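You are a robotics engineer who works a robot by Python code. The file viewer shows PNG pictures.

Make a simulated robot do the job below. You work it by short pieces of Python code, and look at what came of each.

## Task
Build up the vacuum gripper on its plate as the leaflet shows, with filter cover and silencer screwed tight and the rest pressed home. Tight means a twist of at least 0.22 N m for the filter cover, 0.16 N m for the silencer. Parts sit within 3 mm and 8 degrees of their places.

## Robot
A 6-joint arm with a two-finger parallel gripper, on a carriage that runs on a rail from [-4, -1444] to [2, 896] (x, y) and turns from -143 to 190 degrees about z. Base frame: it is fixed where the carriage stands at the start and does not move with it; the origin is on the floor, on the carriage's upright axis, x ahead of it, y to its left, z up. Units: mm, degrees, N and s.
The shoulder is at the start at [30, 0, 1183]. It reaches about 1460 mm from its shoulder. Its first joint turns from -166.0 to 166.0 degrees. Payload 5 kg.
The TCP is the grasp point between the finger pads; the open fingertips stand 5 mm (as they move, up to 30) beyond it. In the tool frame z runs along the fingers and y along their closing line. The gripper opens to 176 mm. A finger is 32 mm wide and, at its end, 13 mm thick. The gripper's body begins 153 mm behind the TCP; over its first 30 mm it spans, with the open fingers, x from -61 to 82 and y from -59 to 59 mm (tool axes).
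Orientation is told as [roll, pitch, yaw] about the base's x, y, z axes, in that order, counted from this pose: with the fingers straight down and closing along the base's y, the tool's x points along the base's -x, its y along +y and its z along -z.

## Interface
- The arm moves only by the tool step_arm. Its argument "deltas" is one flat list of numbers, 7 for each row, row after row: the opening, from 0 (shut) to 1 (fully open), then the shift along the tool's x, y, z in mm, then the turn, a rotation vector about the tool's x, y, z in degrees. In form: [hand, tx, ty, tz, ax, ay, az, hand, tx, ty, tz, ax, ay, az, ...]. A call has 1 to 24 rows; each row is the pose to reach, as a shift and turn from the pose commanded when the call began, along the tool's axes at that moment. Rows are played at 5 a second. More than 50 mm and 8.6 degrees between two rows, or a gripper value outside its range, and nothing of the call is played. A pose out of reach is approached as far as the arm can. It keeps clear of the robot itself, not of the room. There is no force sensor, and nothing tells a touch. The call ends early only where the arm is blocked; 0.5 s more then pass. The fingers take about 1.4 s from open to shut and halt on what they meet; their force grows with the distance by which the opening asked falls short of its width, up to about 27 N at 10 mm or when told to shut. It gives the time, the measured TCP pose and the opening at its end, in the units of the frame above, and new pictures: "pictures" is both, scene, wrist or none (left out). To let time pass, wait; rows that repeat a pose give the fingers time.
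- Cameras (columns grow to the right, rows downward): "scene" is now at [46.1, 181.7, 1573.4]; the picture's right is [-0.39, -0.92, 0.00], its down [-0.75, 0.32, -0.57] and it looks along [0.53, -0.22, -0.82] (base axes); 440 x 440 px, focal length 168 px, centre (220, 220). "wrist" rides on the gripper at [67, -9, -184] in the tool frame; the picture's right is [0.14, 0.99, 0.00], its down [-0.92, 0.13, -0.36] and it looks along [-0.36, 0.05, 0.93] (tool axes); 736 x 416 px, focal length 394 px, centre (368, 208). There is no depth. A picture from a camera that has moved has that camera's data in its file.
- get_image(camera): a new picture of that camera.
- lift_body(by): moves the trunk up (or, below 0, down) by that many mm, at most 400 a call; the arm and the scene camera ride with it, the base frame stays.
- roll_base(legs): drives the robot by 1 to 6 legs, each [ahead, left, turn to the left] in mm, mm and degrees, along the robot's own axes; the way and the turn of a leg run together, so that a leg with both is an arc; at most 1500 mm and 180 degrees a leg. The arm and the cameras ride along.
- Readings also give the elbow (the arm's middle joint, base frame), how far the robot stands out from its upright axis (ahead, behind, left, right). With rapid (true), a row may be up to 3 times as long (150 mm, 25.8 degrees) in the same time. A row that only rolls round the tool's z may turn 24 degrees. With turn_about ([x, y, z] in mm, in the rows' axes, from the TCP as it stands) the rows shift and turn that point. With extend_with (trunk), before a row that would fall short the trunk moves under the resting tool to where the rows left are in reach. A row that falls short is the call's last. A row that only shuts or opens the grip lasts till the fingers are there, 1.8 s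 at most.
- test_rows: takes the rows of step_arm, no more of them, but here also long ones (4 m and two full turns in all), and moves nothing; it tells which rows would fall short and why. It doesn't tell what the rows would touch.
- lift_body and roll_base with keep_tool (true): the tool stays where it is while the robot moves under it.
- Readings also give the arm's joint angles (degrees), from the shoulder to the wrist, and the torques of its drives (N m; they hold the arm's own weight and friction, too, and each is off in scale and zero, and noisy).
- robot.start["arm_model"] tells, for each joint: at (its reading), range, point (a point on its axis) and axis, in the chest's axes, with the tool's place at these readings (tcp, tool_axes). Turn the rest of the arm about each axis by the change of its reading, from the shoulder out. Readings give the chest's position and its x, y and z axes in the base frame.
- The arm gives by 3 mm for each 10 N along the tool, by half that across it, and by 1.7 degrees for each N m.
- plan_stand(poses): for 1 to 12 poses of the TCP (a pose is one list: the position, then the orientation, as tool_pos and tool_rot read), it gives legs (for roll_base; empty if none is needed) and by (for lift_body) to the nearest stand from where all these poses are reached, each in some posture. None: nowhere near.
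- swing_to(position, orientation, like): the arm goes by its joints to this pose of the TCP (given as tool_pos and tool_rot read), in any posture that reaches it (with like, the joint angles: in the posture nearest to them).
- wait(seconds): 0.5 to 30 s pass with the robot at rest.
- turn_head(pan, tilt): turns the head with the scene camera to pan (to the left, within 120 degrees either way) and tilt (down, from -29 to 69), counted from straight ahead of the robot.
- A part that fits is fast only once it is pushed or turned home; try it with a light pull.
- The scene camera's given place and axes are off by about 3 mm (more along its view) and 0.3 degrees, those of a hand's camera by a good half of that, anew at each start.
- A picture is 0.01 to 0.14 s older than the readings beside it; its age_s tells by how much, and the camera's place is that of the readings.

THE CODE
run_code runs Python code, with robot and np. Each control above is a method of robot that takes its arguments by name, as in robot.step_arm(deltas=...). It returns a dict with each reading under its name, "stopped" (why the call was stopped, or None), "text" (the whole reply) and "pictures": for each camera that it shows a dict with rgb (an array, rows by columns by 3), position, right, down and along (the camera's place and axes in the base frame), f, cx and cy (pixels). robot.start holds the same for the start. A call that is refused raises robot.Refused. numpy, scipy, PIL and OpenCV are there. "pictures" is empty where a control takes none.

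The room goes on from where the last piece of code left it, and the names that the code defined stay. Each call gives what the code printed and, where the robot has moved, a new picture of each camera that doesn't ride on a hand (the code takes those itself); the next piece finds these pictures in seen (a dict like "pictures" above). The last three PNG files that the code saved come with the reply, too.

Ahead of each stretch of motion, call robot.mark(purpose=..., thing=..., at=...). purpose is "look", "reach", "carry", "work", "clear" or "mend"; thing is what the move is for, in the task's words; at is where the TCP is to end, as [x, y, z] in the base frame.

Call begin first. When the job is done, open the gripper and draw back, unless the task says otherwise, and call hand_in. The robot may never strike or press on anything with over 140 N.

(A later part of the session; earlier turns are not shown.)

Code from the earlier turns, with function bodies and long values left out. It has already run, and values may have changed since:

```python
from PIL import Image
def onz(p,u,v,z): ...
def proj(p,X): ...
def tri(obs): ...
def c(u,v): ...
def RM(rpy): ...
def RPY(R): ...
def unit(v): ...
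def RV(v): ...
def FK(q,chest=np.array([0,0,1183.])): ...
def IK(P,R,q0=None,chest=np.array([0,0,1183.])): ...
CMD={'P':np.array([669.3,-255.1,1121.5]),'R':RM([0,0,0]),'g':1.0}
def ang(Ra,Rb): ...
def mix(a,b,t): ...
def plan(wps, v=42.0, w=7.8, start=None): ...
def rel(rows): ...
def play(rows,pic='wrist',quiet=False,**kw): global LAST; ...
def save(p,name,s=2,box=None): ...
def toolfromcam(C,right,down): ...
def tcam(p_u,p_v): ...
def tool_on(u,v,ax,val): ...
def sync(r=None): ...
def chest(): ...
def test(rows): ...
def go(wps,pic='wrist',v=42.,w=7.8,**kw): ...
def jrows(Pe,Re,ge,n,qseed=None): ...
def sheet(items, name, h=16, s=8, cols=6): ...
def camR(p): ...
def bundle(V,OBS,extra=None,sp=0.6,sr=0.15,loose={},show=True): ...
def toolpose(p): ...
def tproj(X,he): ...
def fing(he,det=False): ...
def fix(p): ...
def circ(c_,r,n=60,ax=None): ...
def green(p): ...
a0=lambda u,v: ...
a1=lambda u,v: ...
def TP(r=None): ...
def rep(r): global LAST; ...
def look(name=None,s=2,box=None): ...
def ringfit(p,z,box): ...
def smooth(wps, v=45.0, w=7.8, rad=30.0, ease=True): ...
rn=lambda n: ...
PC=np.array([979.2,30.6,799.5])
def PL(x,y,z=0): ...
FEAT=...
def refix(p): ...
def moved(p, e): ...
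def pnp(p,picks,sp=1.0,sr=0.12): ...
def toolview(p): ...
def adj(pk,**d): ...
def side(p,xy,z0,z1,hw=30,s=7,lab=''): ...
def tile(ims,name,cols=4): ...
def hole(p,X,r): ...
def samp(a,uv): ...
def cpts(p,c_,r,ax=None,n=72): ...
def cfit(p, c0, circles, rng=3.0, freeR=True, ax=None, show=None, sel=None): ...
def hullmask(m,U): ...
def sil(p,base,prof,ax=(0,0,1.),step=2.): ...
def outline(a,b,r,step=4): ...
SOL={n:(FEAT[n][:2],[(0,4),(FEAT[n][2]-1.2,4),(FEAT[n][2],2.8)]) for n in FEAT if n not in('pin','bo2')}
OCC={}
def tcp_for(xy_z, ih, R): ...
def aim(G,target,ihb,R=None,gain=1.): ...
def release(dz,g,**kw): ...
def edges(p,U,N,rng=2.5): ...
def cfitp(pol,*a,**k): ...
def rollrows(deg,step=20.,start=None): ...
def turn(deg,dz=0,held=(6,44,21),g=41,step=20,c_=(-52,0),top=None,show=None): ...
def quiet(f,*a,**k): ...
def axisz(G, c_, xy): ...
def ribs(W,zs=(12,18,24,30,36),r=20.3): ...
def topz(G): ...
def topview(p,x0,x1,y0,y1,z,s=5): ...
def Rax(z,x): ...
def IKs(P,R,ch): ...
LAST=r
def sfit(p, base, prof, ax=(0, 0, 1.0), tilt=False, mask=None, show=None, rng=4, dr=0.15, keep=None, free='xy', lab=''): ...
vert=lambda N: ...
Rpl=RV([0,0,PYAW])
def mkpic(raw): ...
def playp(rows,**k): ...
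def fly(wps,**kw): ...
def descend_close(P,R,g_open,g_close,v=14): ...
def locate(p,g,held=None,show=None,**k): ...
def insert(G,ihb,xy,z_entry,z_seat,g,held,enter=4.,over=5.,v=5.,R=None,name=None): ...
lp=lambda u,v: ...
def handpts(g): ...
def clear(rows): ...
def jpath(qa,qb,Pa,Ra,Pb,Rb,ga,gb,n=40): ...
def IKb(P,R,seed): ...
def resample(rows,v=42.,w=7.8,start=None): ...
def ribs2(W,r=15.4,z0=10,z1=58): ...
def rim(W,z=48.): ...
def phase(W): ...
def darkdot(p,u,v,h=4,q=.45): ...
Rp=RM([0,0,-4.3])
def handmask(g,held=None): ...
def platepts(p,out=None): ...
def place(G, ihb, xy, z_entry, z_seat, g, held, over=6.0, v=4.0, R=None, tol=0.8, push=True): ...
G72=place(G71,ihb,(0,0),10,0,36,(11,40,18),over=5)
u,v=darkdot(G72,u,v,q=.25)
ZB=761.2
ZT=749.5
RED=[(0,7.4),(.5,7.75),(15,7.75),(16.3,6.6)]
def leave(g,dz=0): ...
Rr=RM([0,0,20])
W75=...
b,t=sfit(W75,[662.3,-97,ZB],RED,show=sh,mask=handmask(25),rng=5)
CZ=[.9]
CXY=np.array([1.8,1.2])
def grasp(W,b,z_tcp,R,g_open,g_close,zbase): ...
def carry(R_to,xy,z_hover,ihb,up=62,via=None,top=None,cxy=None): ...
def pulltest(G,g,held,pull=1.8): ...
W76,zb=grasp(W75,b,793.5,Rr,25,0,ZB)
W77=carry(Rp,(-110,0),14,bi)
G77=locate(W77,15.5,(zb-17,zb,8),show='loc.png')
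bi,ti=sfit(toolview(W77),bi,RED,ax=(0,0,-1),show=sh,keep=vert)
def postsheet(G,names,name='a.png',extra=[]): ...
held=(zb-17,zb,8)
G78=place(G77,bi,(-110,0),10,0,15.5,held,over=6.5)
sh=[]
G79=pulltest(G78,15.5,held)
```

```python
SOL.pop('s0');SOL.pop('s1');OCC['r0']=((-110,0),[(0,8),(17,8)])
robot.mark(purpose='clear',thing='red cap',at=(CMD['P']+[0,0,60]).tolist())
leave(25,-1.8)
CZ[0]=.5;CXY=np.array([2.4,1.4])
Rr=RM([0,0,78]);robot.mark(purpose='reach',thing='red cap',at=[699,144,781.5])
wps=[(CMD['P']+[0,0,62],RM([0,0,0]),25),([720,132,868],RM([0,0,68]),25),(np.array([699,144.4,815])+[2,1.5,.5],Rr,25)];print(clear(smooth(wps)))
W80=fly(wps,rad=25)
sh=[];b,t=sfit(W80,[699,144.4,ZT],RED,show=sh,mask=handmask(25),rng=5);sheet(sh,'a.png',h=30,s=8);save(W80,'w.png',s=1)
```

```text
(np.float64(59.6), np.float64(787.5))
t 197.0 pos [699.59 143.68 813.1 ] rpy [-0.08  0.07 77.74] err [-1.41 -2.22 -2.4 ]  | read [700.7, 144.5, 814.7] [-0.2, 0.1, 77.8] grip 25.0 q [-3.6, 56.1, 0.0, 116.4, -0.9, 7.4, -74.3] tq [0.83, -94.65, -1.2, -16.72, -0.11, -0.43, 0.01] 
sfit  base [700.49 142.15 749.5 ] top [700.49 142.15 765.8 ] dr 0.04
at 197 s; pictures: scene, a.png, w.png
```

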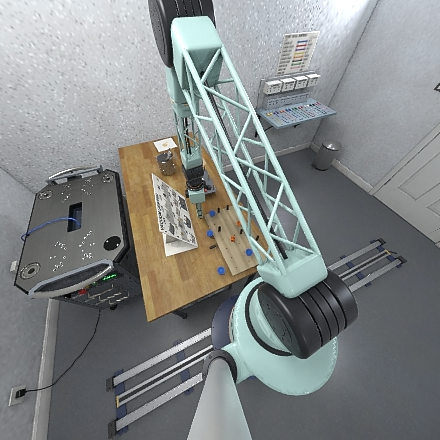

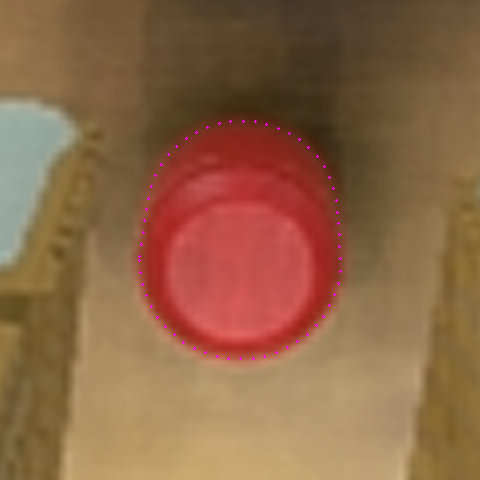

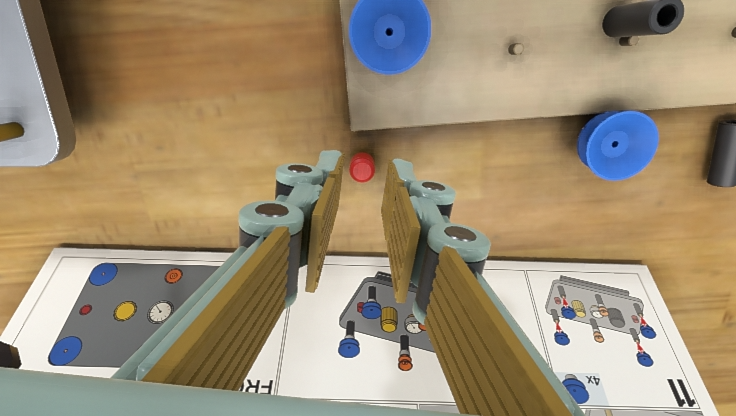

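```python
W81,zb=grasp(W80,b,781.7,Rr,25,0,ZT)
sh=[];bi,ti=sfit(toolview(W81),[0,0,zb],RED,ax=(0,0,-1),show=sh,keep=vert);held=(zb-17,zb,8)
robot.mark(purpose='carry',thing='red cap',at=PL(110,0,zb).tolist())
W82=carry(Rp,(110,0),14.5,bi,up=70);G82=locate(W82,15.5,held,show='loc.png')
bi,ti=sfit(toolview(W82),bi,RED,ax=(0,0,-1),show=sh,keep=vert);sheet(sh,'a.png',h=25,s=8);_=aim(G82,PL(110,0,10),bi);postsheet(G82,['FR','FL'],'b.png')
```

```text
t 198.7 pos [702.39 142.41 781.81] rpy [ 0.07  0.   77.81] err [ 0.49 -1.96 -0.39]  | read [700.9, 142.9, 784.0] [0.2, 0.0, 77.8] grip 15.7 q [-3.4, 58.9, 0.0, 115.2, -1.0, 6.1, -74.3] tq [0.85, -96.49, -1.27, -16.34, -0.24, -0.4, -0.01] 
sfit  base [-0.09 -0.04 32.24] top [-0.09 -0.04 15.94] dr 0.10
t 202.2 pos [1090.94   21.85  845.34] rpy [ 0.08 -0.28 -4.34] err [-0.29 -2.24 -1.4 ]  | read [1091.5, 22.4, 848.3] [0.0, -0.1, -4.3] grip 15.7 q [4.1, 76.3, 0.0, 45.9, 0.2, 57.6, -0.8] tq [0.82, -127.85, -1.34, -31.06, -0.26, -0.38, 0.01] 
locate [-0.01 -0.03 -0.01  0.04 -0.03  0.  ] n 161 mad 0.24 TCP [1090.72   22.27  845.15] rpy [ 0.19 -0.34 -4.37] corr [0.51 1.82 1.6 ]
   shift from reading [-0.22  0.42 -0.2 ]
sfit  base [-0.11 -0.07 32.24] top [-0.11 -0.07 15.94] dr 0.06
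part to target [-2.11  0.36 -3.4 ]
at 202 s; pictures: scene, loc.png, a.png, b.png
```

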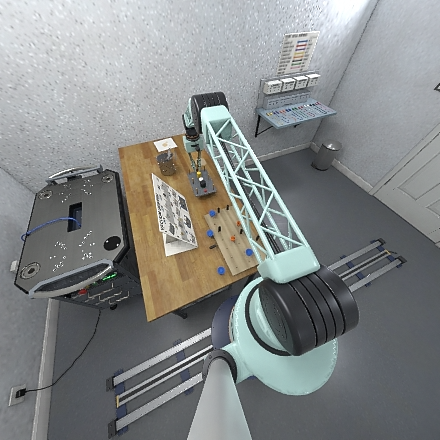

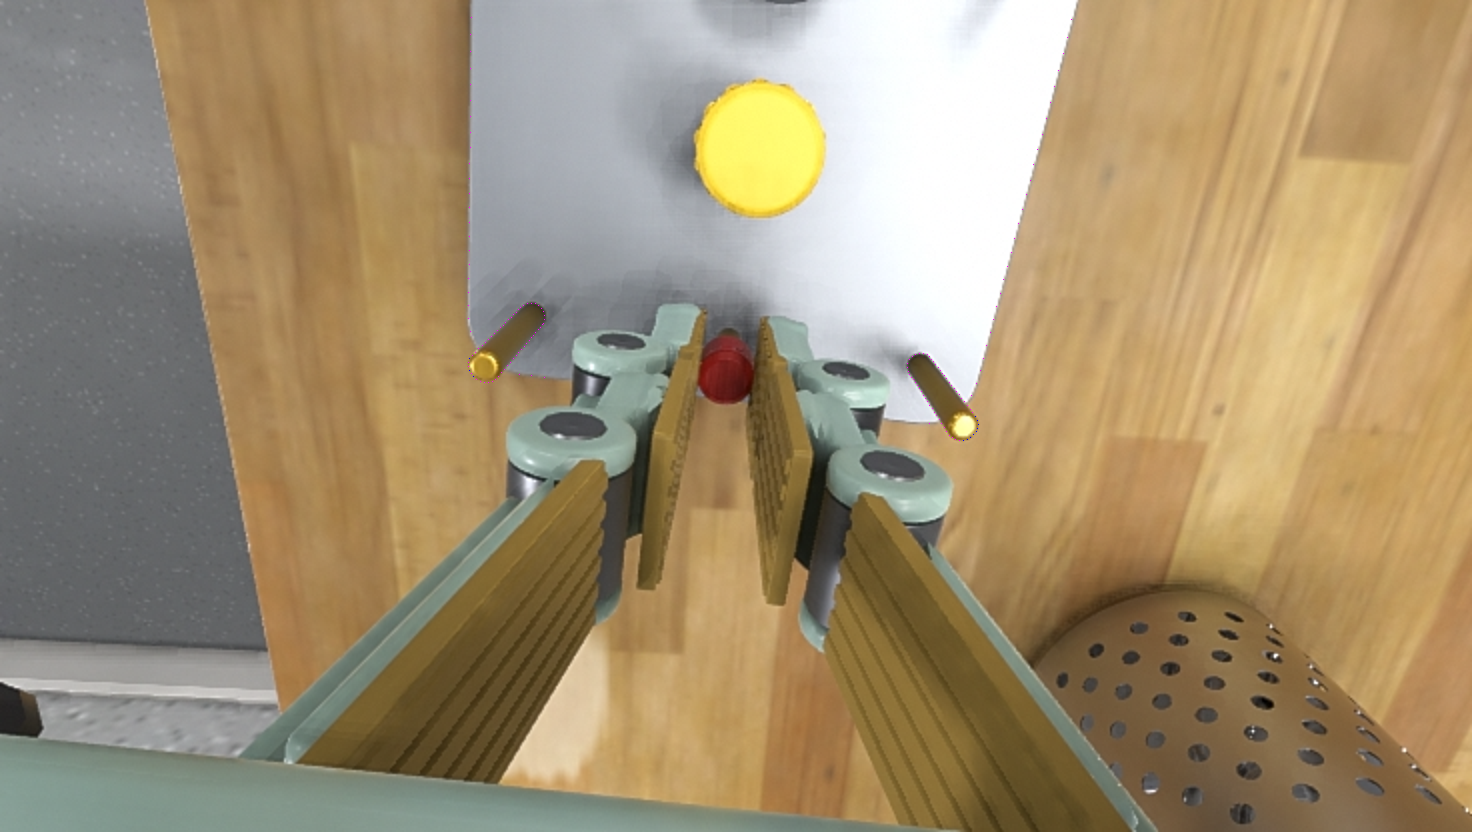

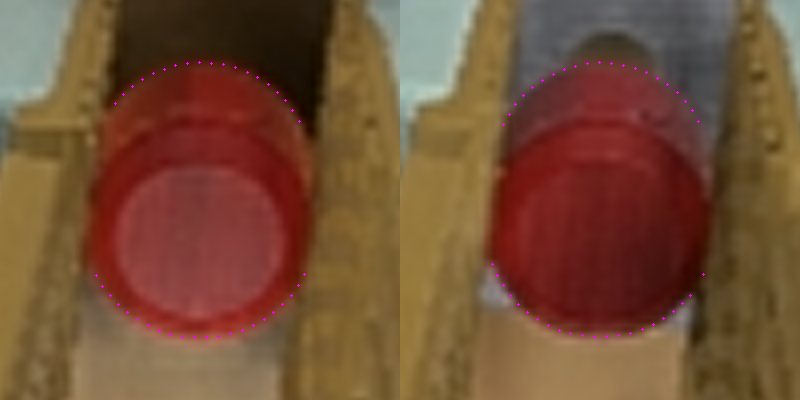

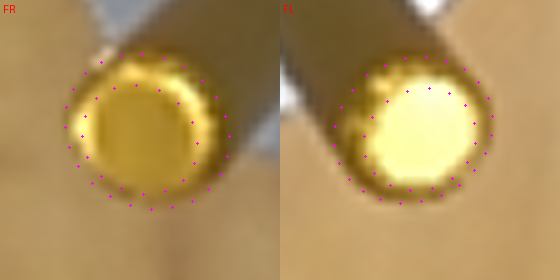

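```python
robot.mark(purpose='work',thing='red cap',at=PL(110,0,zb).tolist())
G83=place(G82,bi,(110,0),10,0,15.5,held,over=6.5);sh=[];_=sfit(toolview(G83),bi,RED,ax=(0,0,-1),show=sh,keep=vert)
G84=pulltest(G83,15.5,held);_=sfit(toolview(G84),bi,RED,ax=(0,0,-1),show=sh,keep=vert);sheet(sh,'a.png',h=25,s=8)
```

```text
part to target [-2.11  0.36 -1.9 ]
t 202.8 pos [1086.89   22.97  844.43] rpy [ 0.14 -0.17 -4.15] err [-2.23 -1.47 -0.41]  | read [1086.6, 23.4, 846.7] [0.0, -0.1, -4.2] grip 15.7 q [4.1, 76.0, 0.0, 46.8, 0.2, 57.0, -0.8] tq [0.53, -126.75, -1.25, -29.32, -0.22, -0.63, -0.03] 
locate [-0.01 -0.02  0.    0.02 -0.05 -0.01] n 157 mad 0.23 TCP [1087.66   22.82  843.93] rpy [ 0.22 -0.27 -4.22] corr [1.46 1.63 0.91]
   shift from reading [ 0.77 -0.16 -0.49]
part to target [ 0.98 -0.21 -0.69]
t 203.4 pos [1087.92   22.41  843.23] rpy [ 0.1  -0.09 -4.13] err [-2.18 -1.82 -0.93]  | read [1089.0, 22.1, 846.1] [0.0, 0.0, -4.2] grip 15.7 q [4.1, 76.3, 0.0, 46.3, 0.1, 57.3, -0.8] tq [1.03, -128.1, -1.43, -30.07, -0.1, -0.6, -0.05] 
locate [-0.   -0.03  0.03  0.03 -0.05 -0.01] n 153 mad 0.22 TCP [1088.54   22.63  843.53] rpy [ 0.21 -0.19 -4.2 ] corr [1.56 1.6  0.62]
   shift from reading [0.62 0.22 0.31]
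part to target [ 0.16 -0.02 -1.29]
t 204.7 pos [1088.43   21.86  832.05] rpy [ 0.12 -0.28 -4.18] err [-1.8  -2.35  6.18]  | read [1089.1, 23.0, 832.3] [0.1, 0.0, -4.2] grip 15.7 q [4.1, 77.1, 0.0, 45.9, 0.2, 56.9, -0.9] tq [1.08, -109.35, -1.39, -26.89, -0.36, -1.28, -0.07] 
locate [-0.01 -0.02  0.    0.02 -0.03 -0.01] n 160 mad 0.23 TCP [1088.16   22.74  831.93] rpy [ 0.19 -0.34 -4.24] corr [ 2.07  1.47 -6.06]
   shift from reading [-0.27  0.88 -0.12]
seat: left [ 0.45 -0.12 -0.18] give 6.68
sfit  base [-0.14 -0.08 32.24] top [-0.14 -0.08 15.94] dr 0.02
t 205.5 pos [1088.46   21.94  831.98] rpy [ 0.08 -0.23 -4.18] err [-1.76 -2.28 -2.36]  | read [1089.2, 23.0, 832.3] [0.1, 0.0, -4.2] grip 15.7 q [4.1, 77.0, 0.0, 46.1, 0.2, 56.9, -0.9] tq [2.44, -132.43, -1.58, -31.82, -0.81, 0.17, -0.08] 
locate [ 0.   -0.02 -0.    0.02 -0.01 -0.02] n 162 mad 0.20 TCP [1088.25   22.75  831.94] rpy [ 0.15 -0.26 -4.28] corr [1.98 1.46 2.41]
   shift from reading [-0.22  0.82 -0.04]
PULL: rose 0.01 of 1.8
sfit  base [-0.13 -0.04 32.24] top [-0.13 -0.04 15.94] dr 0.05
at 206 s; pictures: scene, a.png
```

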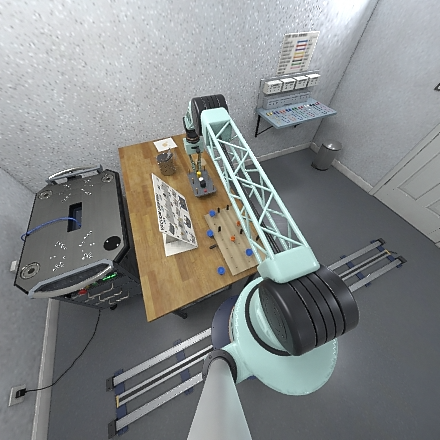

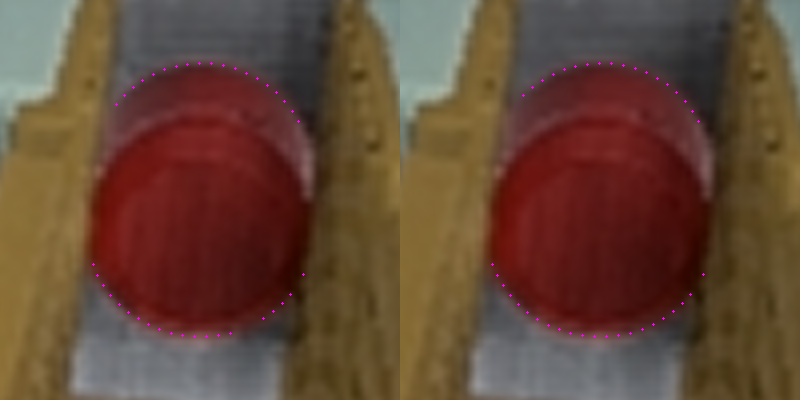

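```python
SOL.pop('s2');OCC['r2']=((110,0),[(0,8),(17,8)])
SOL['sil']=((51.8,0),[(1,15.4),(37,15.4),(41.5,14.6),(42.8,13.3)]);
CXY=np.array([2.0,1.5]);CZ[0]=.7
SLV=[(0,7.3),(.5,7.75),(39,7.75),(39.5,7.3)]
_smooth=smooth
def smooth(wps,**kw):
    rows=_smooth(wps,**kw)
    if len(rows)>4 and np.linalg.norm(rows[-1][0]-rows[-2][0])>9:   # glide into the last pose
        rows.insert(-1,mix(rows[-2],rows[-1],.8))
    return rows
def over(xy,R,g,z,up=62,g0=None):
    # from the plate to above a part
    tgt=np.r_[np.array(xy,float)+CXY,z+CZ[0]];Ra=CMD['R'];Rm=lambda t:mix((tgt,Ra,0),(tgt,R,0),t)[1]
    p0=CMD['P']+[0,0,up];p2=tgt+[0,0,38];wps=[(p0,Ra,g0)]
    t=(815-p0[0])/(p2[0]-p0[0])
    if t>.15: p1=p0+(p2-p0)*t;p1[2]=max(p0[2],p2[2]);wps.append((p1,Rm(t),g))
    return fly(wps+[(p2,R,g),(tgt,R,g)],rad=28)
def entry(G,ihb,xy,z_entry,depth,g,held,R=None,v=3.5):
    cm=CMD['P']-G['P'];d=PL(*xy,z_entry)-(G['P']+G['R']@ihb);print('off',d)
    if np.linalg.norm(d[:2])>4: raise RuntimeError('far off')
    cp=np.r_[.5*cm[:2]+.5*CXY,cm[2]];Pa=G['P']+d+cp+[0,0,1.2]
    W=playp(plan([(Pa,R,None,6),(Pa-[0,0,depth+1.2],R,None,v)]));G1=locate(W,g,held);G1['c0']=CZ[0]
    G1['give']=CZ[0]-(CMD['P']-G1['P'])[2];print('entry give %.2f'%G1['give'],'left',PL(*xy,z_entry-depth)-(G1['P']+G1['R']@ihb));return G1
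def seat(G,ihb,xy,z_seat,g,held,over=5.5,v=12.):
    d=PL(*xy,z_seat)-(G['P']+G['R']@ihb);Pz=G['P'][2]+d[2]+CZ[0];P=CMD['P'].copy();wps=[]
    if P[2]>Pz+4: wps.append((np.r_[P[:2],Pz+2],None,None,v))
    W=playp(plan(wps+[(np.r_[P[:2],Pz-over],None,None,4)]));G2=locate(W,g,held);G2['c0']=CZ[0]
    G2['give']=CZ[0]-(CMD['P']-G2['P'])[2];G2['left']=PL(*xy,z_seat)-(G2['P']+G2['R']@ihb);print('seat: left',G2['left'],'give %.2f'%G2['give']);return G2
def fetch_sleeve(xy,post,yaw=-4.3,up=62):
    global bi,held,zb,Gh,sh
    R=RM([0,0,yaw]);robot.mark(purpose='reach',thing='sleeve',at=[xy[0],xy[1],809])
    W=over(xy,R,25,842,up=up);sh=[];b,t=sfit(W,[xy[0],xy[1],ZB],SLV,show=sh,mask=handmask(25),rng=6)
    b,t=sfit(W,b,SLV,mask=handmask(25));assert np.linalg.norm(b[:2]-W['P'][:2])<4.5
    W2,zb=grasp(W,b,809,R,25,0,ZB);assert 14<LAST['grip_width']<17.5
    bi,ti=sfit(toolview(W2),[0,0,zb],SLV,ax=(0,0,-1),show=sh,keep=vert,tilt=True);held=(zb-40,zb,8)
    robot.mark(purpose='carry',thing='sleeve',at=PL(*FEAT[post][:2],zb).tolist())
    W3=carry(Rp,FEAT[post][:2],55,bi,up=58,top=924);Gh=locate(W3,15.5,held,show='loc.png')
    bi,ti=sfit(toolview(W3),bi,SLV,ax=(0,0,-1),show=sh,keep=vert,tilt=True);sheet(sh,'a.png',h=30,s=7);aim(Gh,PL(*FEAT[post]),bi)
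robot.mark(purpose='clear',thing='red cap',at=(CMD['P']+[0,0,60]).tolist())
leave(25,-1.8)
fetch_sleeve((686.7,-50),'FR',up=66)
```

```text
t 209.5 pos [687.44 -52.05 840.9 ] rpy [-0.06  0.08 -4.21] err [-1.26 -3.55 -1.8 ]  | read [687.2, -51.4, 842.2] [0.0, 0.0, -4.2] grip 25.5 q [13.2, 53.8, 0.0, 116.0, -0.2, 10.3, -9.6] tq [0.76, -94.89, -1.44, -17.85, -0.16, -0.44, -0.08] 
sfit  base [686.67 -50.39 761.2 ] top [686.67 -50.39 800.7 ] dr 0.10
sfit  base [686.67 -50.39 761.2 ] top [686.67 -50.39 800.7 ] dr 0.10
t 211.3 pos [686.31 -49.37 808.58] rpy [-0.16  0.08 -4.28] err [-1.62 -2.53 -1.12]  | read [687.8, -47.7, 810.4] [-0.1, 0.1, -4.2] grip 16.3 q [13.0, 56.6, 0.0, 115.3, -0.6, 8.2, -9.0] tq [0.84, -95.3, -1.19, -16.81, -0.18, -0.41, -0.04] 
sfit  base [ 0.06 -0.14 47.63] top [-0.08  0.02  8.13] dr 0.05
t 214.3 pos [1086.4   -39.37  902.65] rpy [-0.04  0.12 -4.2 ] err [-0.25 -3.8  -0.18]  | read [1086.6, -38.7, 904.2] [-0.1, 0.1, -4.2] grip 16.3 q [7.3, 73.3, 0.0, 45.8, -0.1, 61.0, -3.9] tq [0.75, -129.15, -1.33, -30.78, -0.28, -0.51, 0.03] 
locate [-0.14 -0.11 -0.34  0.09 -0.06 -0.03] n 246 mad 0.24 TCP [1085.92  -38.34  901.79] rpy [ 0.17  0.01 -4.26] corr [0.73 2.78 1.04]
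   shift from reading [-0.48  1.02 -0.86]
sfit  base [ 0.13 -0.06 47.63] top [-0.05  0.01  8.13] dr 0.01
part to target [-1.22  1.05 -4.66]
at 214 s; pictures: scene, loc.png, a.png
```

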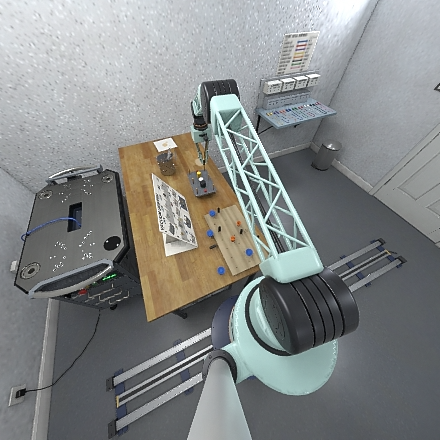

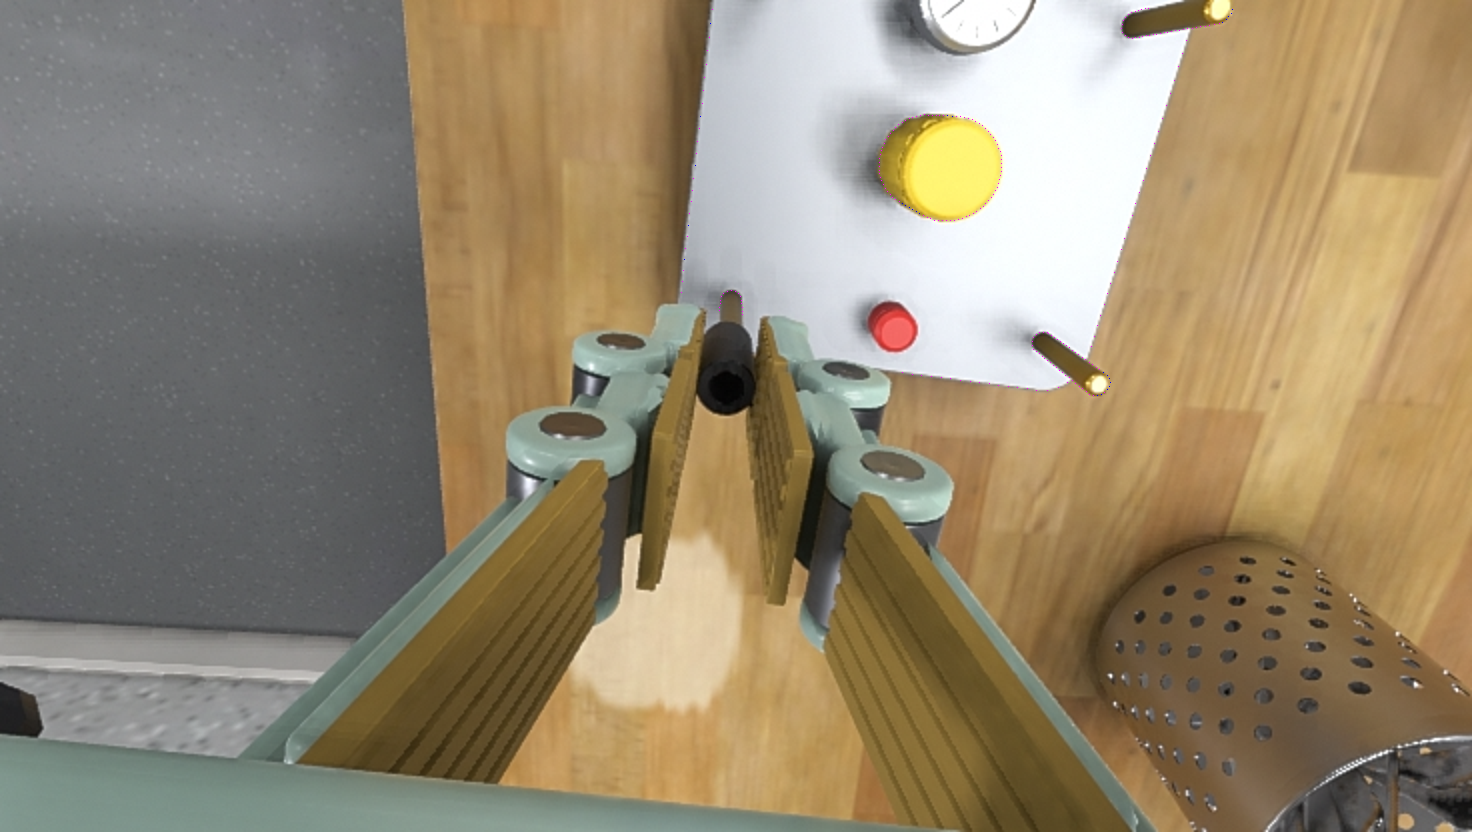

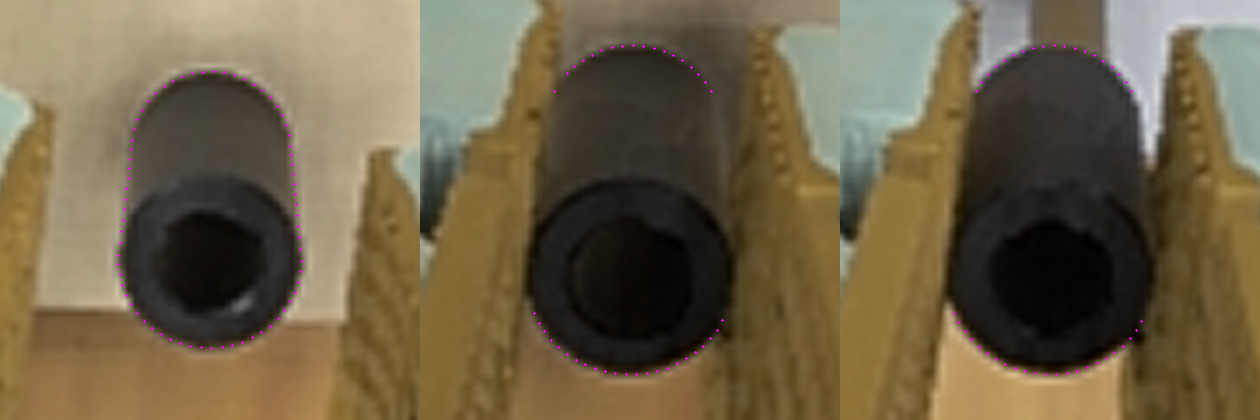

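```python
def put_sleeve(post,pull=False):
    global G1,G2
    xy=FEAT[post][:2];robot.mark(purpose='work',thing='sleeve',at=PL(*xy,zb).tolist())
    G1=entry(Gh,bi,xy,50,5,15.5,held);s_=[];b1,_=sfit(toolview(G1),bi,SLV,ax=(0,0,-1),show=s_,keep=vert,tilt=True)
    if G1['give']>1.8 or abs(b1[0]-bi[0])>1.5: sheet(s_,'a.png',h=30,s=7);raise RuntimeError('resists at the entry')
    G2=seat(G1,bi,xy,0,15.5,held);sfit(toolview(G2),bi,SLV,ax=(0,0,-1),show=s_,keep=vert,tilt=True)
    if pull: G3=pulltest(G2,15.5,held);sfit(toolview(G3),bi,SLV,ax=(0,0,-1),show=s_,keep=vert,tilt=True)
    sheet(s_,'a.png',h=30,s=7)
    SOL[post]=(xy,[(0,7.4),(.5,7.75),(39,7.75),(39.5,7.3)]);OCC['p'+post]=(xy,[(39,4),(50,4)])
put_sleeve('FR',pull=True)
```

```text
off [-1.22  1.05 -4.66]
t 215.3 pos [1085.    -36.62  892.94] rpy [-0.14  0.12 -4.29] err [-1.06 -1.46 -0.23]  | read [1083.5, -36.7, 894.4] [-0.1, 0.1, -4.2] grip 16.3 q [7.2, 73.7, 0.0, 46.2, -0.1, 60.3, -3.8] tq [0.32, -128.25, -1.29, -30.79, -0.15, -0.49, 0.0] 
locate [-0.11 -0.11 -0.3   0.1  -0.07 -0.01] n 248 mad 0.25 TCP [1084.39  -36.73  892.41] rpy [ 0.08 -0.01 -4.29] corr [1.67 1.58 0.76]
   shift from reading [-0.61 -0.11 -0.53]
entry give -0.06 left [ 0.3  -0.49 -0.28]
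sfit  base [ 0.15 -0.15 47.63] top [-0.08  0.05  8.13] dr 0.03
t 216.7 pos [1085.61  -37.13  847.31] rpy [-0.23 -0.21 -4.17] err [-0.45 -1.98  4.97]  | read [1085.2, -37.5, 848.3] [-0.2, 0.0, -4.2] grip 16.3 q [7.2, 76.6, 0.0, 45.3, -0.2, 58.1, -3.7] tq [-0.14, -113.41, -1.37, -27.45, 0.19, -1.3, -0.05] 
locate [-0.21 -0.07 -0.52  0.16 -0.08 -0.06] n 263 mad 0.25 TCP [1084.64  -36.78  846.45] rpy [ 0.06 -0.31 -4.26] corr [ 1.42  1.63 -4.12]
   shift from reading [-0.98  0.35 -0.85]
seat: left [-0.19 -0.4   0.68] give 4.82
sfit  base [ 0.23 -0.1  47.63] top [-0.16  0.01  8.13] dr 0.03
t 217.5 pos [1085.75  -36.62  847.92] rpy [-0.24 -0.22 -4.22] err [-0.3  -1.46 -1.04]  | read [1084.9, -37.4, 850.1] [-0.2, 0.0, -4.2] grip 16.3 q [7.2, 76.3, 0.0, 45.7, -0.2, 57.9, -3.7] tq [-1.85, -129.43, -1.56, -31.31, 0.57, -0.91, -0.02] 
locate [-0.17 -0.05 -0.56  0.17 -0.08 -0.05] n 260 mad 0.26 TCP [1084.46  -36.68  847.38] rpy [ 0.1  -0.35 -4.27] corr [1.6  1.53 1.57]
   shift from reading [-1.29 -0.06 -0.54]
PULL: rose 0.93 of 1.8
sfit  base [ 0.27 -0.08 47.63] top [-0.16 -0.04  8.14] dr 0.01
at 218 s; pictures: scene, a.png
```

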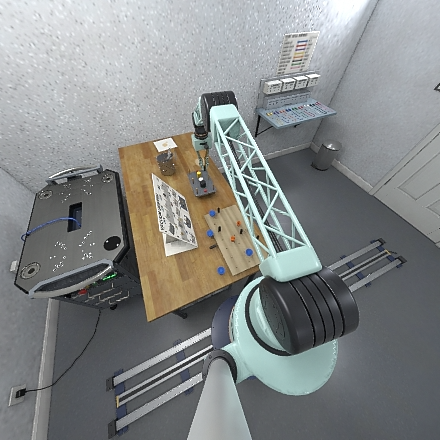

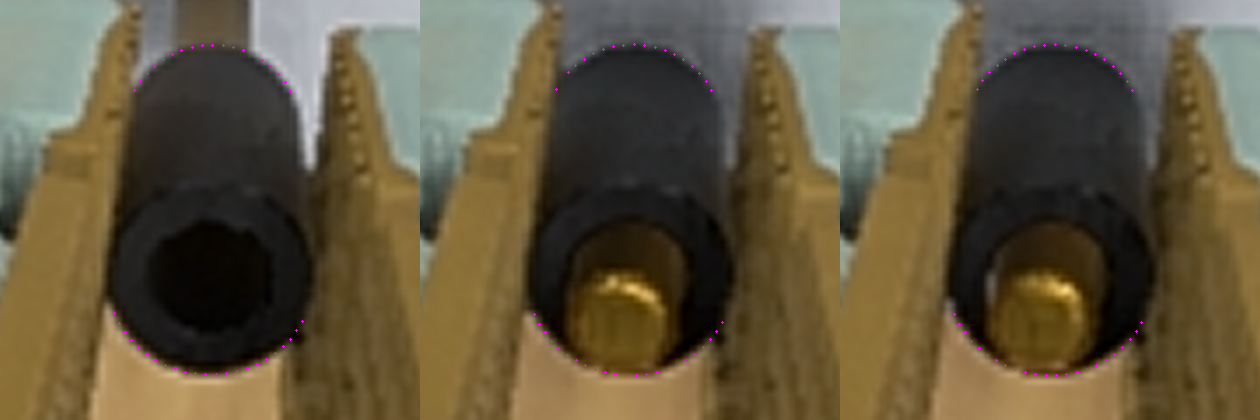

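```python
SOL.pop('sil');SOL.pop('cover')
play(plan([(CMD['P']+[0,0,-5],None)]),None,quiet=True)
robot.mark(purpose='clear',thing='sleeve',at=(CMD['P']+[0,0,45]).tolist())
leave(25,2)
fetch_sleeve((691.2,15.3),'FL',up=48)
```

```text
t 221.8 pos [692.97  13.61 842.92] rpy [-0.07 -0.03 -4.26] err [-0.23 -3.19  0.22]  | read [692.5, 14.8, 843.5] [0.0, 0.0, -4.2] grip 24.8 q [7.6, 53.5, 0.0, 117.2, -0.3, 9.3, -3.9] tq [0.98, -95.37, -1.19, -17.12, -0.2, -0.49, -0.02] 
sfit  base [691.47  14.21 761.2 ] top [691.48  14.21 800.7 ] dr 0.16
sfit  base [691.46  14.19 761.2 ] top [691.46  14.19 800.7 ] dr 0.15
t 223.6 pos [690.75  15.29 809.2 ] rpy [-0.13 -0.02 -4.29] err [-0.94 -2.1  -0.5 ]  | read [690.1, 15.8, 809.8] [0.0, 0.0, -4.2] grip 15.9 q [7.6, 56.4, 0.0, 116.6, -0.4, 7.0, -3.7] tq [0.86, -94.78, -1.23, -16.56, -0.26, -0.5, 0.02] 
sfit  base [-0.03 -0.14 47.88] top [-0.2  -0.03  8.38] dr 0.05
t 226.8 pos [1094.91   83.66  903.07] rpy [-0.01 -0.07 -4.2 ] err [-0.33 -0.46 -0.01]  | read [1094.3, 83.1, 902.9] [-0.1, 0.0, -4.2] grip 15.9 q [0.8, 73.0, 0.0, 46.6, -0.1, 60.4, 2.6] tq [0.79, -128.58, -1.69, -31.3, -0.2, -0.48, 0.0] 
locate [-0.03 -0.07 -0.06  0.02 -0.04 -0.01] n 123 mad 0.19 TCP [1094.58   82.23  901.89] rpy [ 0.03 -0.16 -4.23] corr [0.66 1.89 1.19]
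   shift from reading [-0.33 -1.43 -1.18]
sfit  base [ 0.06 -0.01 47.88] top [-0.25 -0.03  8.38] dr -0.01
part to target [-1.4   0.24 -4.51]
at 227 s; pictures: scene, loc.png, a.png
```

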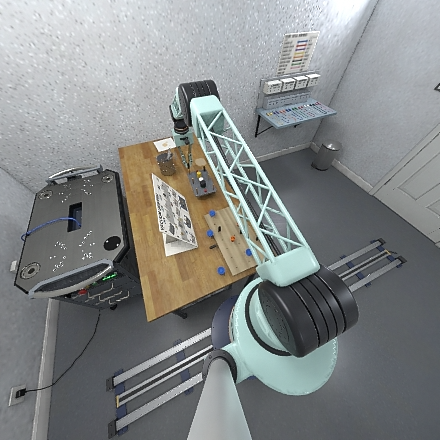

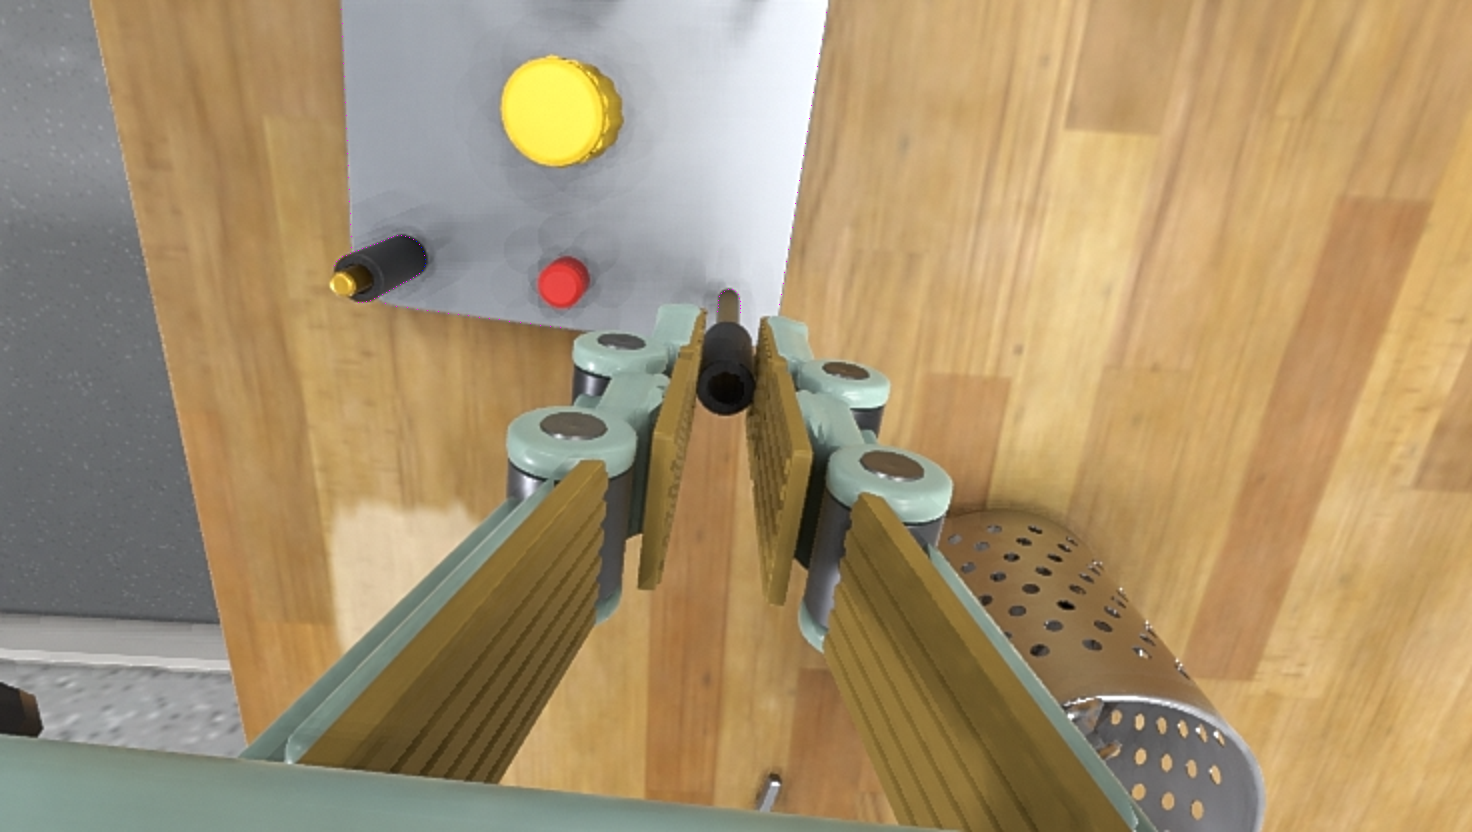

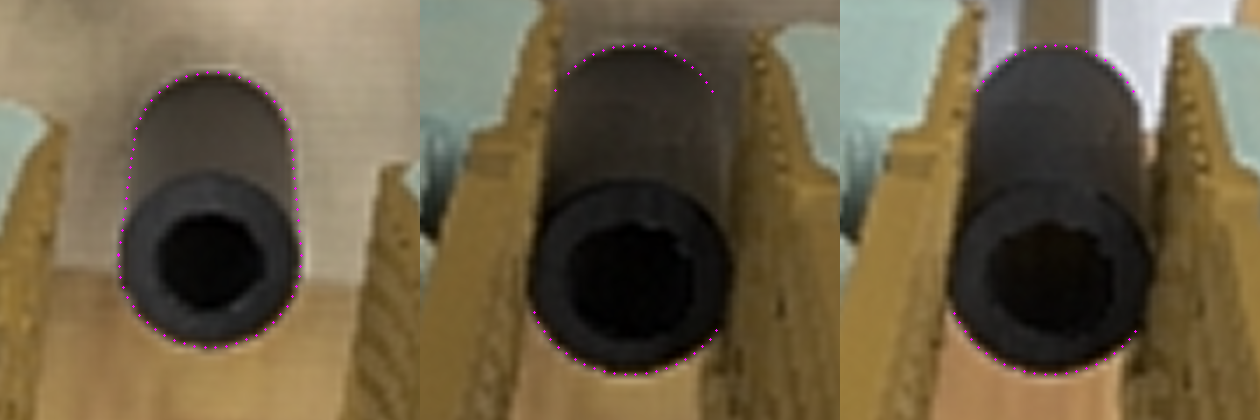

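```python
for k in ('r0','r2'): SOL[k]=(OCC.pop(k)[0],RED)
Gh=locate(Gh,15.5,held)
put_sleeve('FL');Image.open('a.png').save('b.png')
assert abs(G2['left'][2])<1.8 and G2['give']>3
robot.mark(purpose='clear',thing='sleeve',at=(CMD['P']+[0,0,45]).tolist())
leave(25,4)
fetch_sleeve((553.6,70.4),'ML',up=48)
```

```text
locate [ 0.01 -0.04  0.02  0.01 -0.02 -0.03] n 165 mad 0.21 TCP [1094.71   82.13  902.  ] rpy [ 0.06 -0.22 -4.31] corr [0.53 2.   1.08]
   shift from reading [ 0.14 -0.11  0.11]
off [-1.58  0.32 -4.62]
t 227.9 pos [1094.39   82.97  893.25] rpy [-0.14 -0.06 -4.37] err [-0.   -1.22 -0.21]  | read [1093.7, 83.2, 895.3] [-0.1, 0.0, -4.2] grip 15.9 q [0.8, 73.4, 0.0, 46.8, -0.1, 59.8, 2.6] tq [0.85, -128.47, -1.64, -31.47, -0.16, -0.71, -0.03] 
locate [ 0.01 -0.07 -0.09  0.02 -0.03 -0.02] n 163 mad 0.22 TCP [1093.67   82.32  891.74] rpy [-0.08 -0.12 -4.42] corr [0.72 1.87 1.72]
   shift from reading [-0.72 -0.65 -1.52]
entry give -1.02 left [-0.46  0.24  0.64]
sfit  base [ 0.01 -0.1  47.88] top [-0.17 -0.03  8.38] dr 0.05
t 229.4 pos [1093.39   82.66  847.34] rpy [-0.22  0.02 -4.24] err [-1.   -1.53  4.76]  | read [1093.4, 82.6, 848.1] [-0.1, 0.1, -4.2] grip 15.9 q [0.8, 76.5, 0.0, 45.5, -0.1, 58.2, 2.7] tq [-0.43, -111.29, -1.35, -27.47, 0.22, -1.55, -0.03] 
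locate [ 0.12 -0.07  0.02  0.03 -0.04 -0.07] n 172 mad 0.24 TCP [1093.5    82.52  846.75] rpy [-0.11 -0.1  -4.46] corr [ 0.89  1.68 -4.17]
   shift from reading [ 0.11 -0.15 -0.59]
seat: left [-0.26  0.07  0.63] give 4.87
sfit  base [ 0.02 -0.11 47.88] top [-0.27 -0.04  8.38] dr 0.02
t 233.9 pos [554.07  71.16 842.75] rpy [-0.07  0.04 -4.23] err [-1.53 -0.74  0.05]  | read [554.3, 70.5, 842.5] [-0.1, 0.1, -4.3] grip 24.9 q [3.8, 51.9, 0.0, 135.1, 0.5, -6.9, -0.8] tq [0.48, -82.53, -1.34, -11.57, -0.17, -0.46, -0.02] 
sfit  base [553.22  70.06 761.2 ] top [553.22  70.06 800.7 ] dr 0.15
sfit  base [553.22  70.06 761.2 ] top [553.22  70.06 800.7 ] dr 0.15
t 235.8 pos [553.95  70.37 808.74] rpy [-0.12  0.04 -4.18] err [-0.79 -0.43 -0.96]  | read [553.1, 70.0, 810.1] [-0.1, 0.1, -4.2] grip 15.4 q [3.9, 55.5, 0.0, 134.2, 0.4, -9.6, -0.9] tq [1.06, -85.0, -1.24, -10.31, -0.25, -0.4, 0.02] 
sfit  base [ 0.1  -0.04 47.7 ] top [-0.13 -0.05  8.2 ] dr 0.06
t 239.0 pos [983.51  91.59 902.27] rpy [-0.12 -0.07 -4.22] err [-2.13 -0.39 -0.63]  | read [984.8, 90.3, 903.4] [-0.1, 0.0, -4.2] grip 15.4 q [0.5, 62.4, 0.0, 73.7, -0.1, 43.9, 3.0] tq [1.16, -115.5, -1.36, -27.68, -0.15, -0.5, -0.05] 
locate [ 0.03 -0.12  0.01  0.05 -0.   -0.01] n 169 mad 0.20 TCP [984.58  91.03 901.05] rpy [ 0.01 -0.09 -4.26] corr [1.06 0.95 1.84]
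   shift from reading [ 1.07 -0.56 -1.21]
sfit  base [ 0.12  0.   47.7 ] top [-0.14 -0.03  8.2 ] dr -0.00
part to target [-1.   -0.6  -3.86]
at 239 s; pictures: scene, b.png, loc.png, a.png
```

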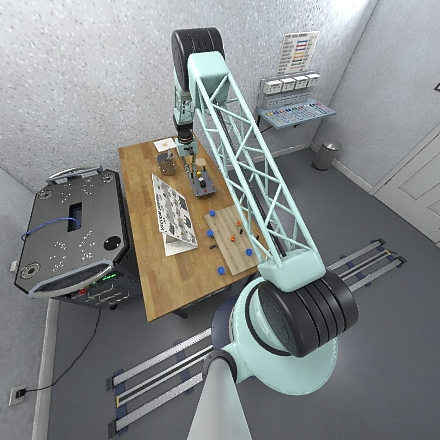

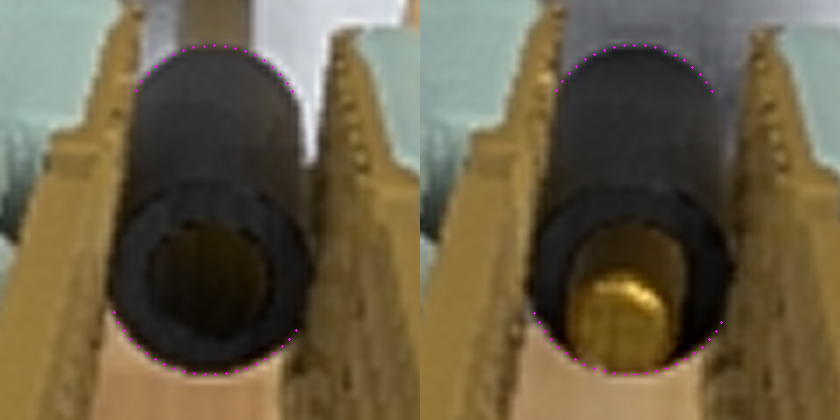

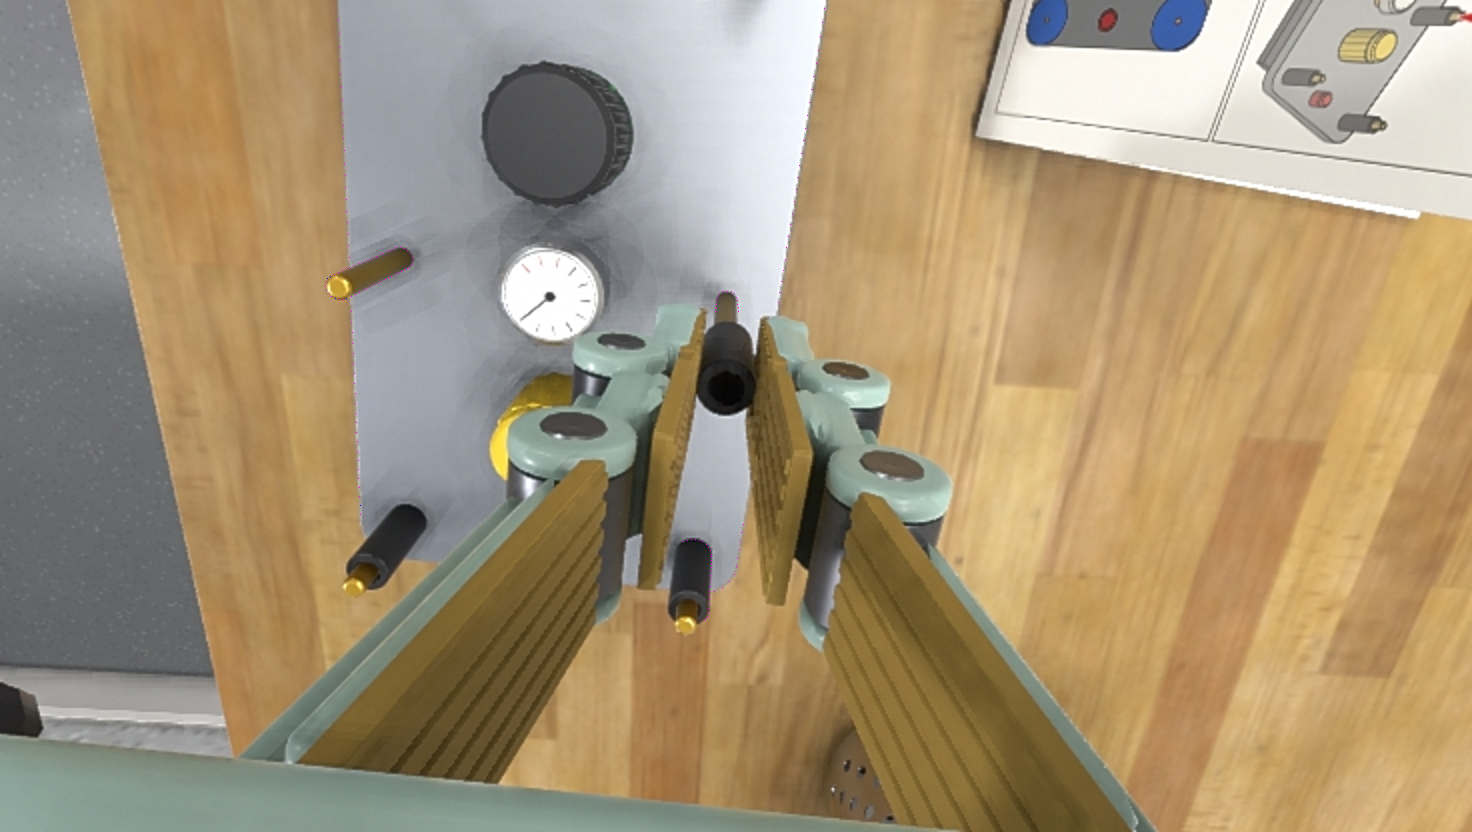

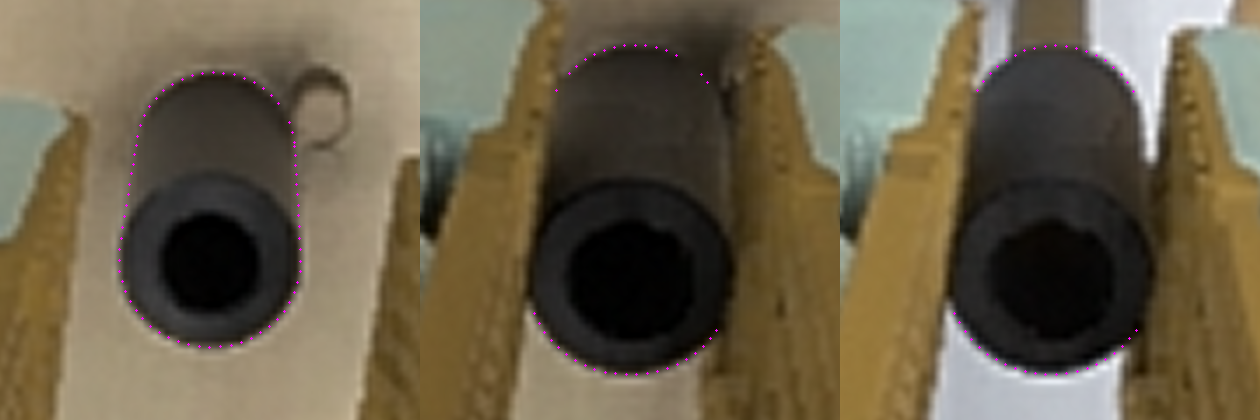

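```python
CXY=np.array([1.2,1.3]);CZ[0]=1.3
put_sleeve('ML');Image.open('a.png').save('b.png')
assert abs(G2['left'][2])<1.8 and G2['give']>3
robot.mark(purpose='clear',thing='sleeve',at=(CMD['P']+[0,0,45]).tolist())
leave(25,4)
fetch_sleeve((480.8,-44),'MR',up=48);Image.open('loc.png').resize((1104,624)).save('loc.png')
```

```text
off [-1.   -0.6  -3.86]
t 240.0 pos [983.51  90.49 892.85] rpy [-0.17  0.11 -4.2 ] err [-1.2  -1.06 -1.19]  | read [984.2, 90.7, 895.2] [-0.1, 0.1, -4.2] grip 15.4 q [0.5, 63.0, 0.0, 73.7, -0.1, 43.5, 3.0] tq [0.77, -116.92, -1.37, -27.71, -0.26, -0.52, -0.02] 
locate [-0.01 -0.12  0.11  0.07 -0.02 -0.01] n 169 mad 0.19 TCP [983.58  90.33 892.32] rpy [ 0.01  0.06 -4.28] corr [1.13 1.23 1.72]
   shift from reading [ 0.07 -0.17 -0.53]
entry give -0.42 left [ 0.13  0.1  -0.12]
sfit  base [-0.02 -0.08 47.7 ] top [ 0.02 -0.    8.2 ] dr 0.03
t 241.4 pos [984.35  90.57 846.36] rpy [-0.22  0.   -4.33] err [-0.36 -0.98  3.37]  | read [983.3, 90.1, 848.2] [-0.1, 0.1, -4.2] grip 15.4 q [0.5, 66.1, 0.0, 72.9, -0.2, 41.2, 3.0] tq [1.01, -105.57, -1.47, -24.02, -0.31, -1.17, -0.1] 
locate [-0.02 -0.08  0.19  0.09 -0.04  0.02] n 203 mad 0.21 TCP [983.54  90.02 846.08] rpy [-0.01 -0.06 -4.3 ] corr [ 1.17  1.53 -3.09]
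   shift from reading [-0.81 -0.55 -0.28]
seat: left [0.07 0.42 1.11] give 4.39
sfit  base [ 0.09 -0.01 47.7 ] top [-0.13 -0.    8.2 ] dr 0.06
t 245.6 pos [481.59 -45.6  843.42] rpy [-0.08  0.06 -4.18] err [-0.41 -2.9   0.12]  | read [483.2, -44.5, 846.0] [0.1, 0.0, -4.2] grip 24.8 q [18.4, 52.1, 0.0, 140.8, 0.0, -12.8, -15.0] tq [0.72, -77.87, -1.66, -8.8, -0.31, -0.45, 0.01] 
sfit  base [479.81 -45.51 761.2 ] top [479.81 -45.51 800.7 ] dr 0.11
sfit  base [479.78 -45.5  761.2 ] top [479.78 -45.5  800.7 ] dr 0.11
t 247.4 pos [478.37 -44.32 809.94] rpy [-0.02  0.14 -4.3 ] err [-1.83 -1.73 -0.36]  | read [478.7, -44.3, 811.8] [0.1, 0.1, -4.2] grip 16.2 q [18.5, 56.1, 0.0, 140.1, 0.2, -16.1, -15.3] tq [0.93, -81.12, -1.34, -8.1, -0.26, -0.57, 0.0] 
sfit  base [-2.11  0.13 48.18] top [-2.35 -0.19  8.68] dr 0.02
t 250.8 pos [974.56 -28.29 903.93] rpy [ 0.06 -0.1  -4.27] err [ 0.62 -0.37 -0.05]  | read [973.6, -28.7, 905.6] [0.1, 0.0, -4.2] grip 16.2 q [7.7, 62.3, 0.0, 73.8, 0.0, 43.9, -4.3] tq [0.72, -116.26, -1.52, -27.96, -0.17, -0.38, -0.08] 
locate [-0.06  0.02  0.06 -0.02 -0.02 -0.01] n 202 mad 0.15 TCP [973.07 -28.55 904.66] rpy [ 0.03 -0.12 -4.3 ] corr [ 0.87  0.63 -0.68]
   shift from reading [-1.49 -0.26  0.73]
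sfit  base [-2.15  0.05 48.18] top [-2.36 -0.1   8.68] dr -0.02
part to target [-0.46 -0.61 -6.99]
at 251 s; pictures: scene, b.png, a.png, loc.png
```

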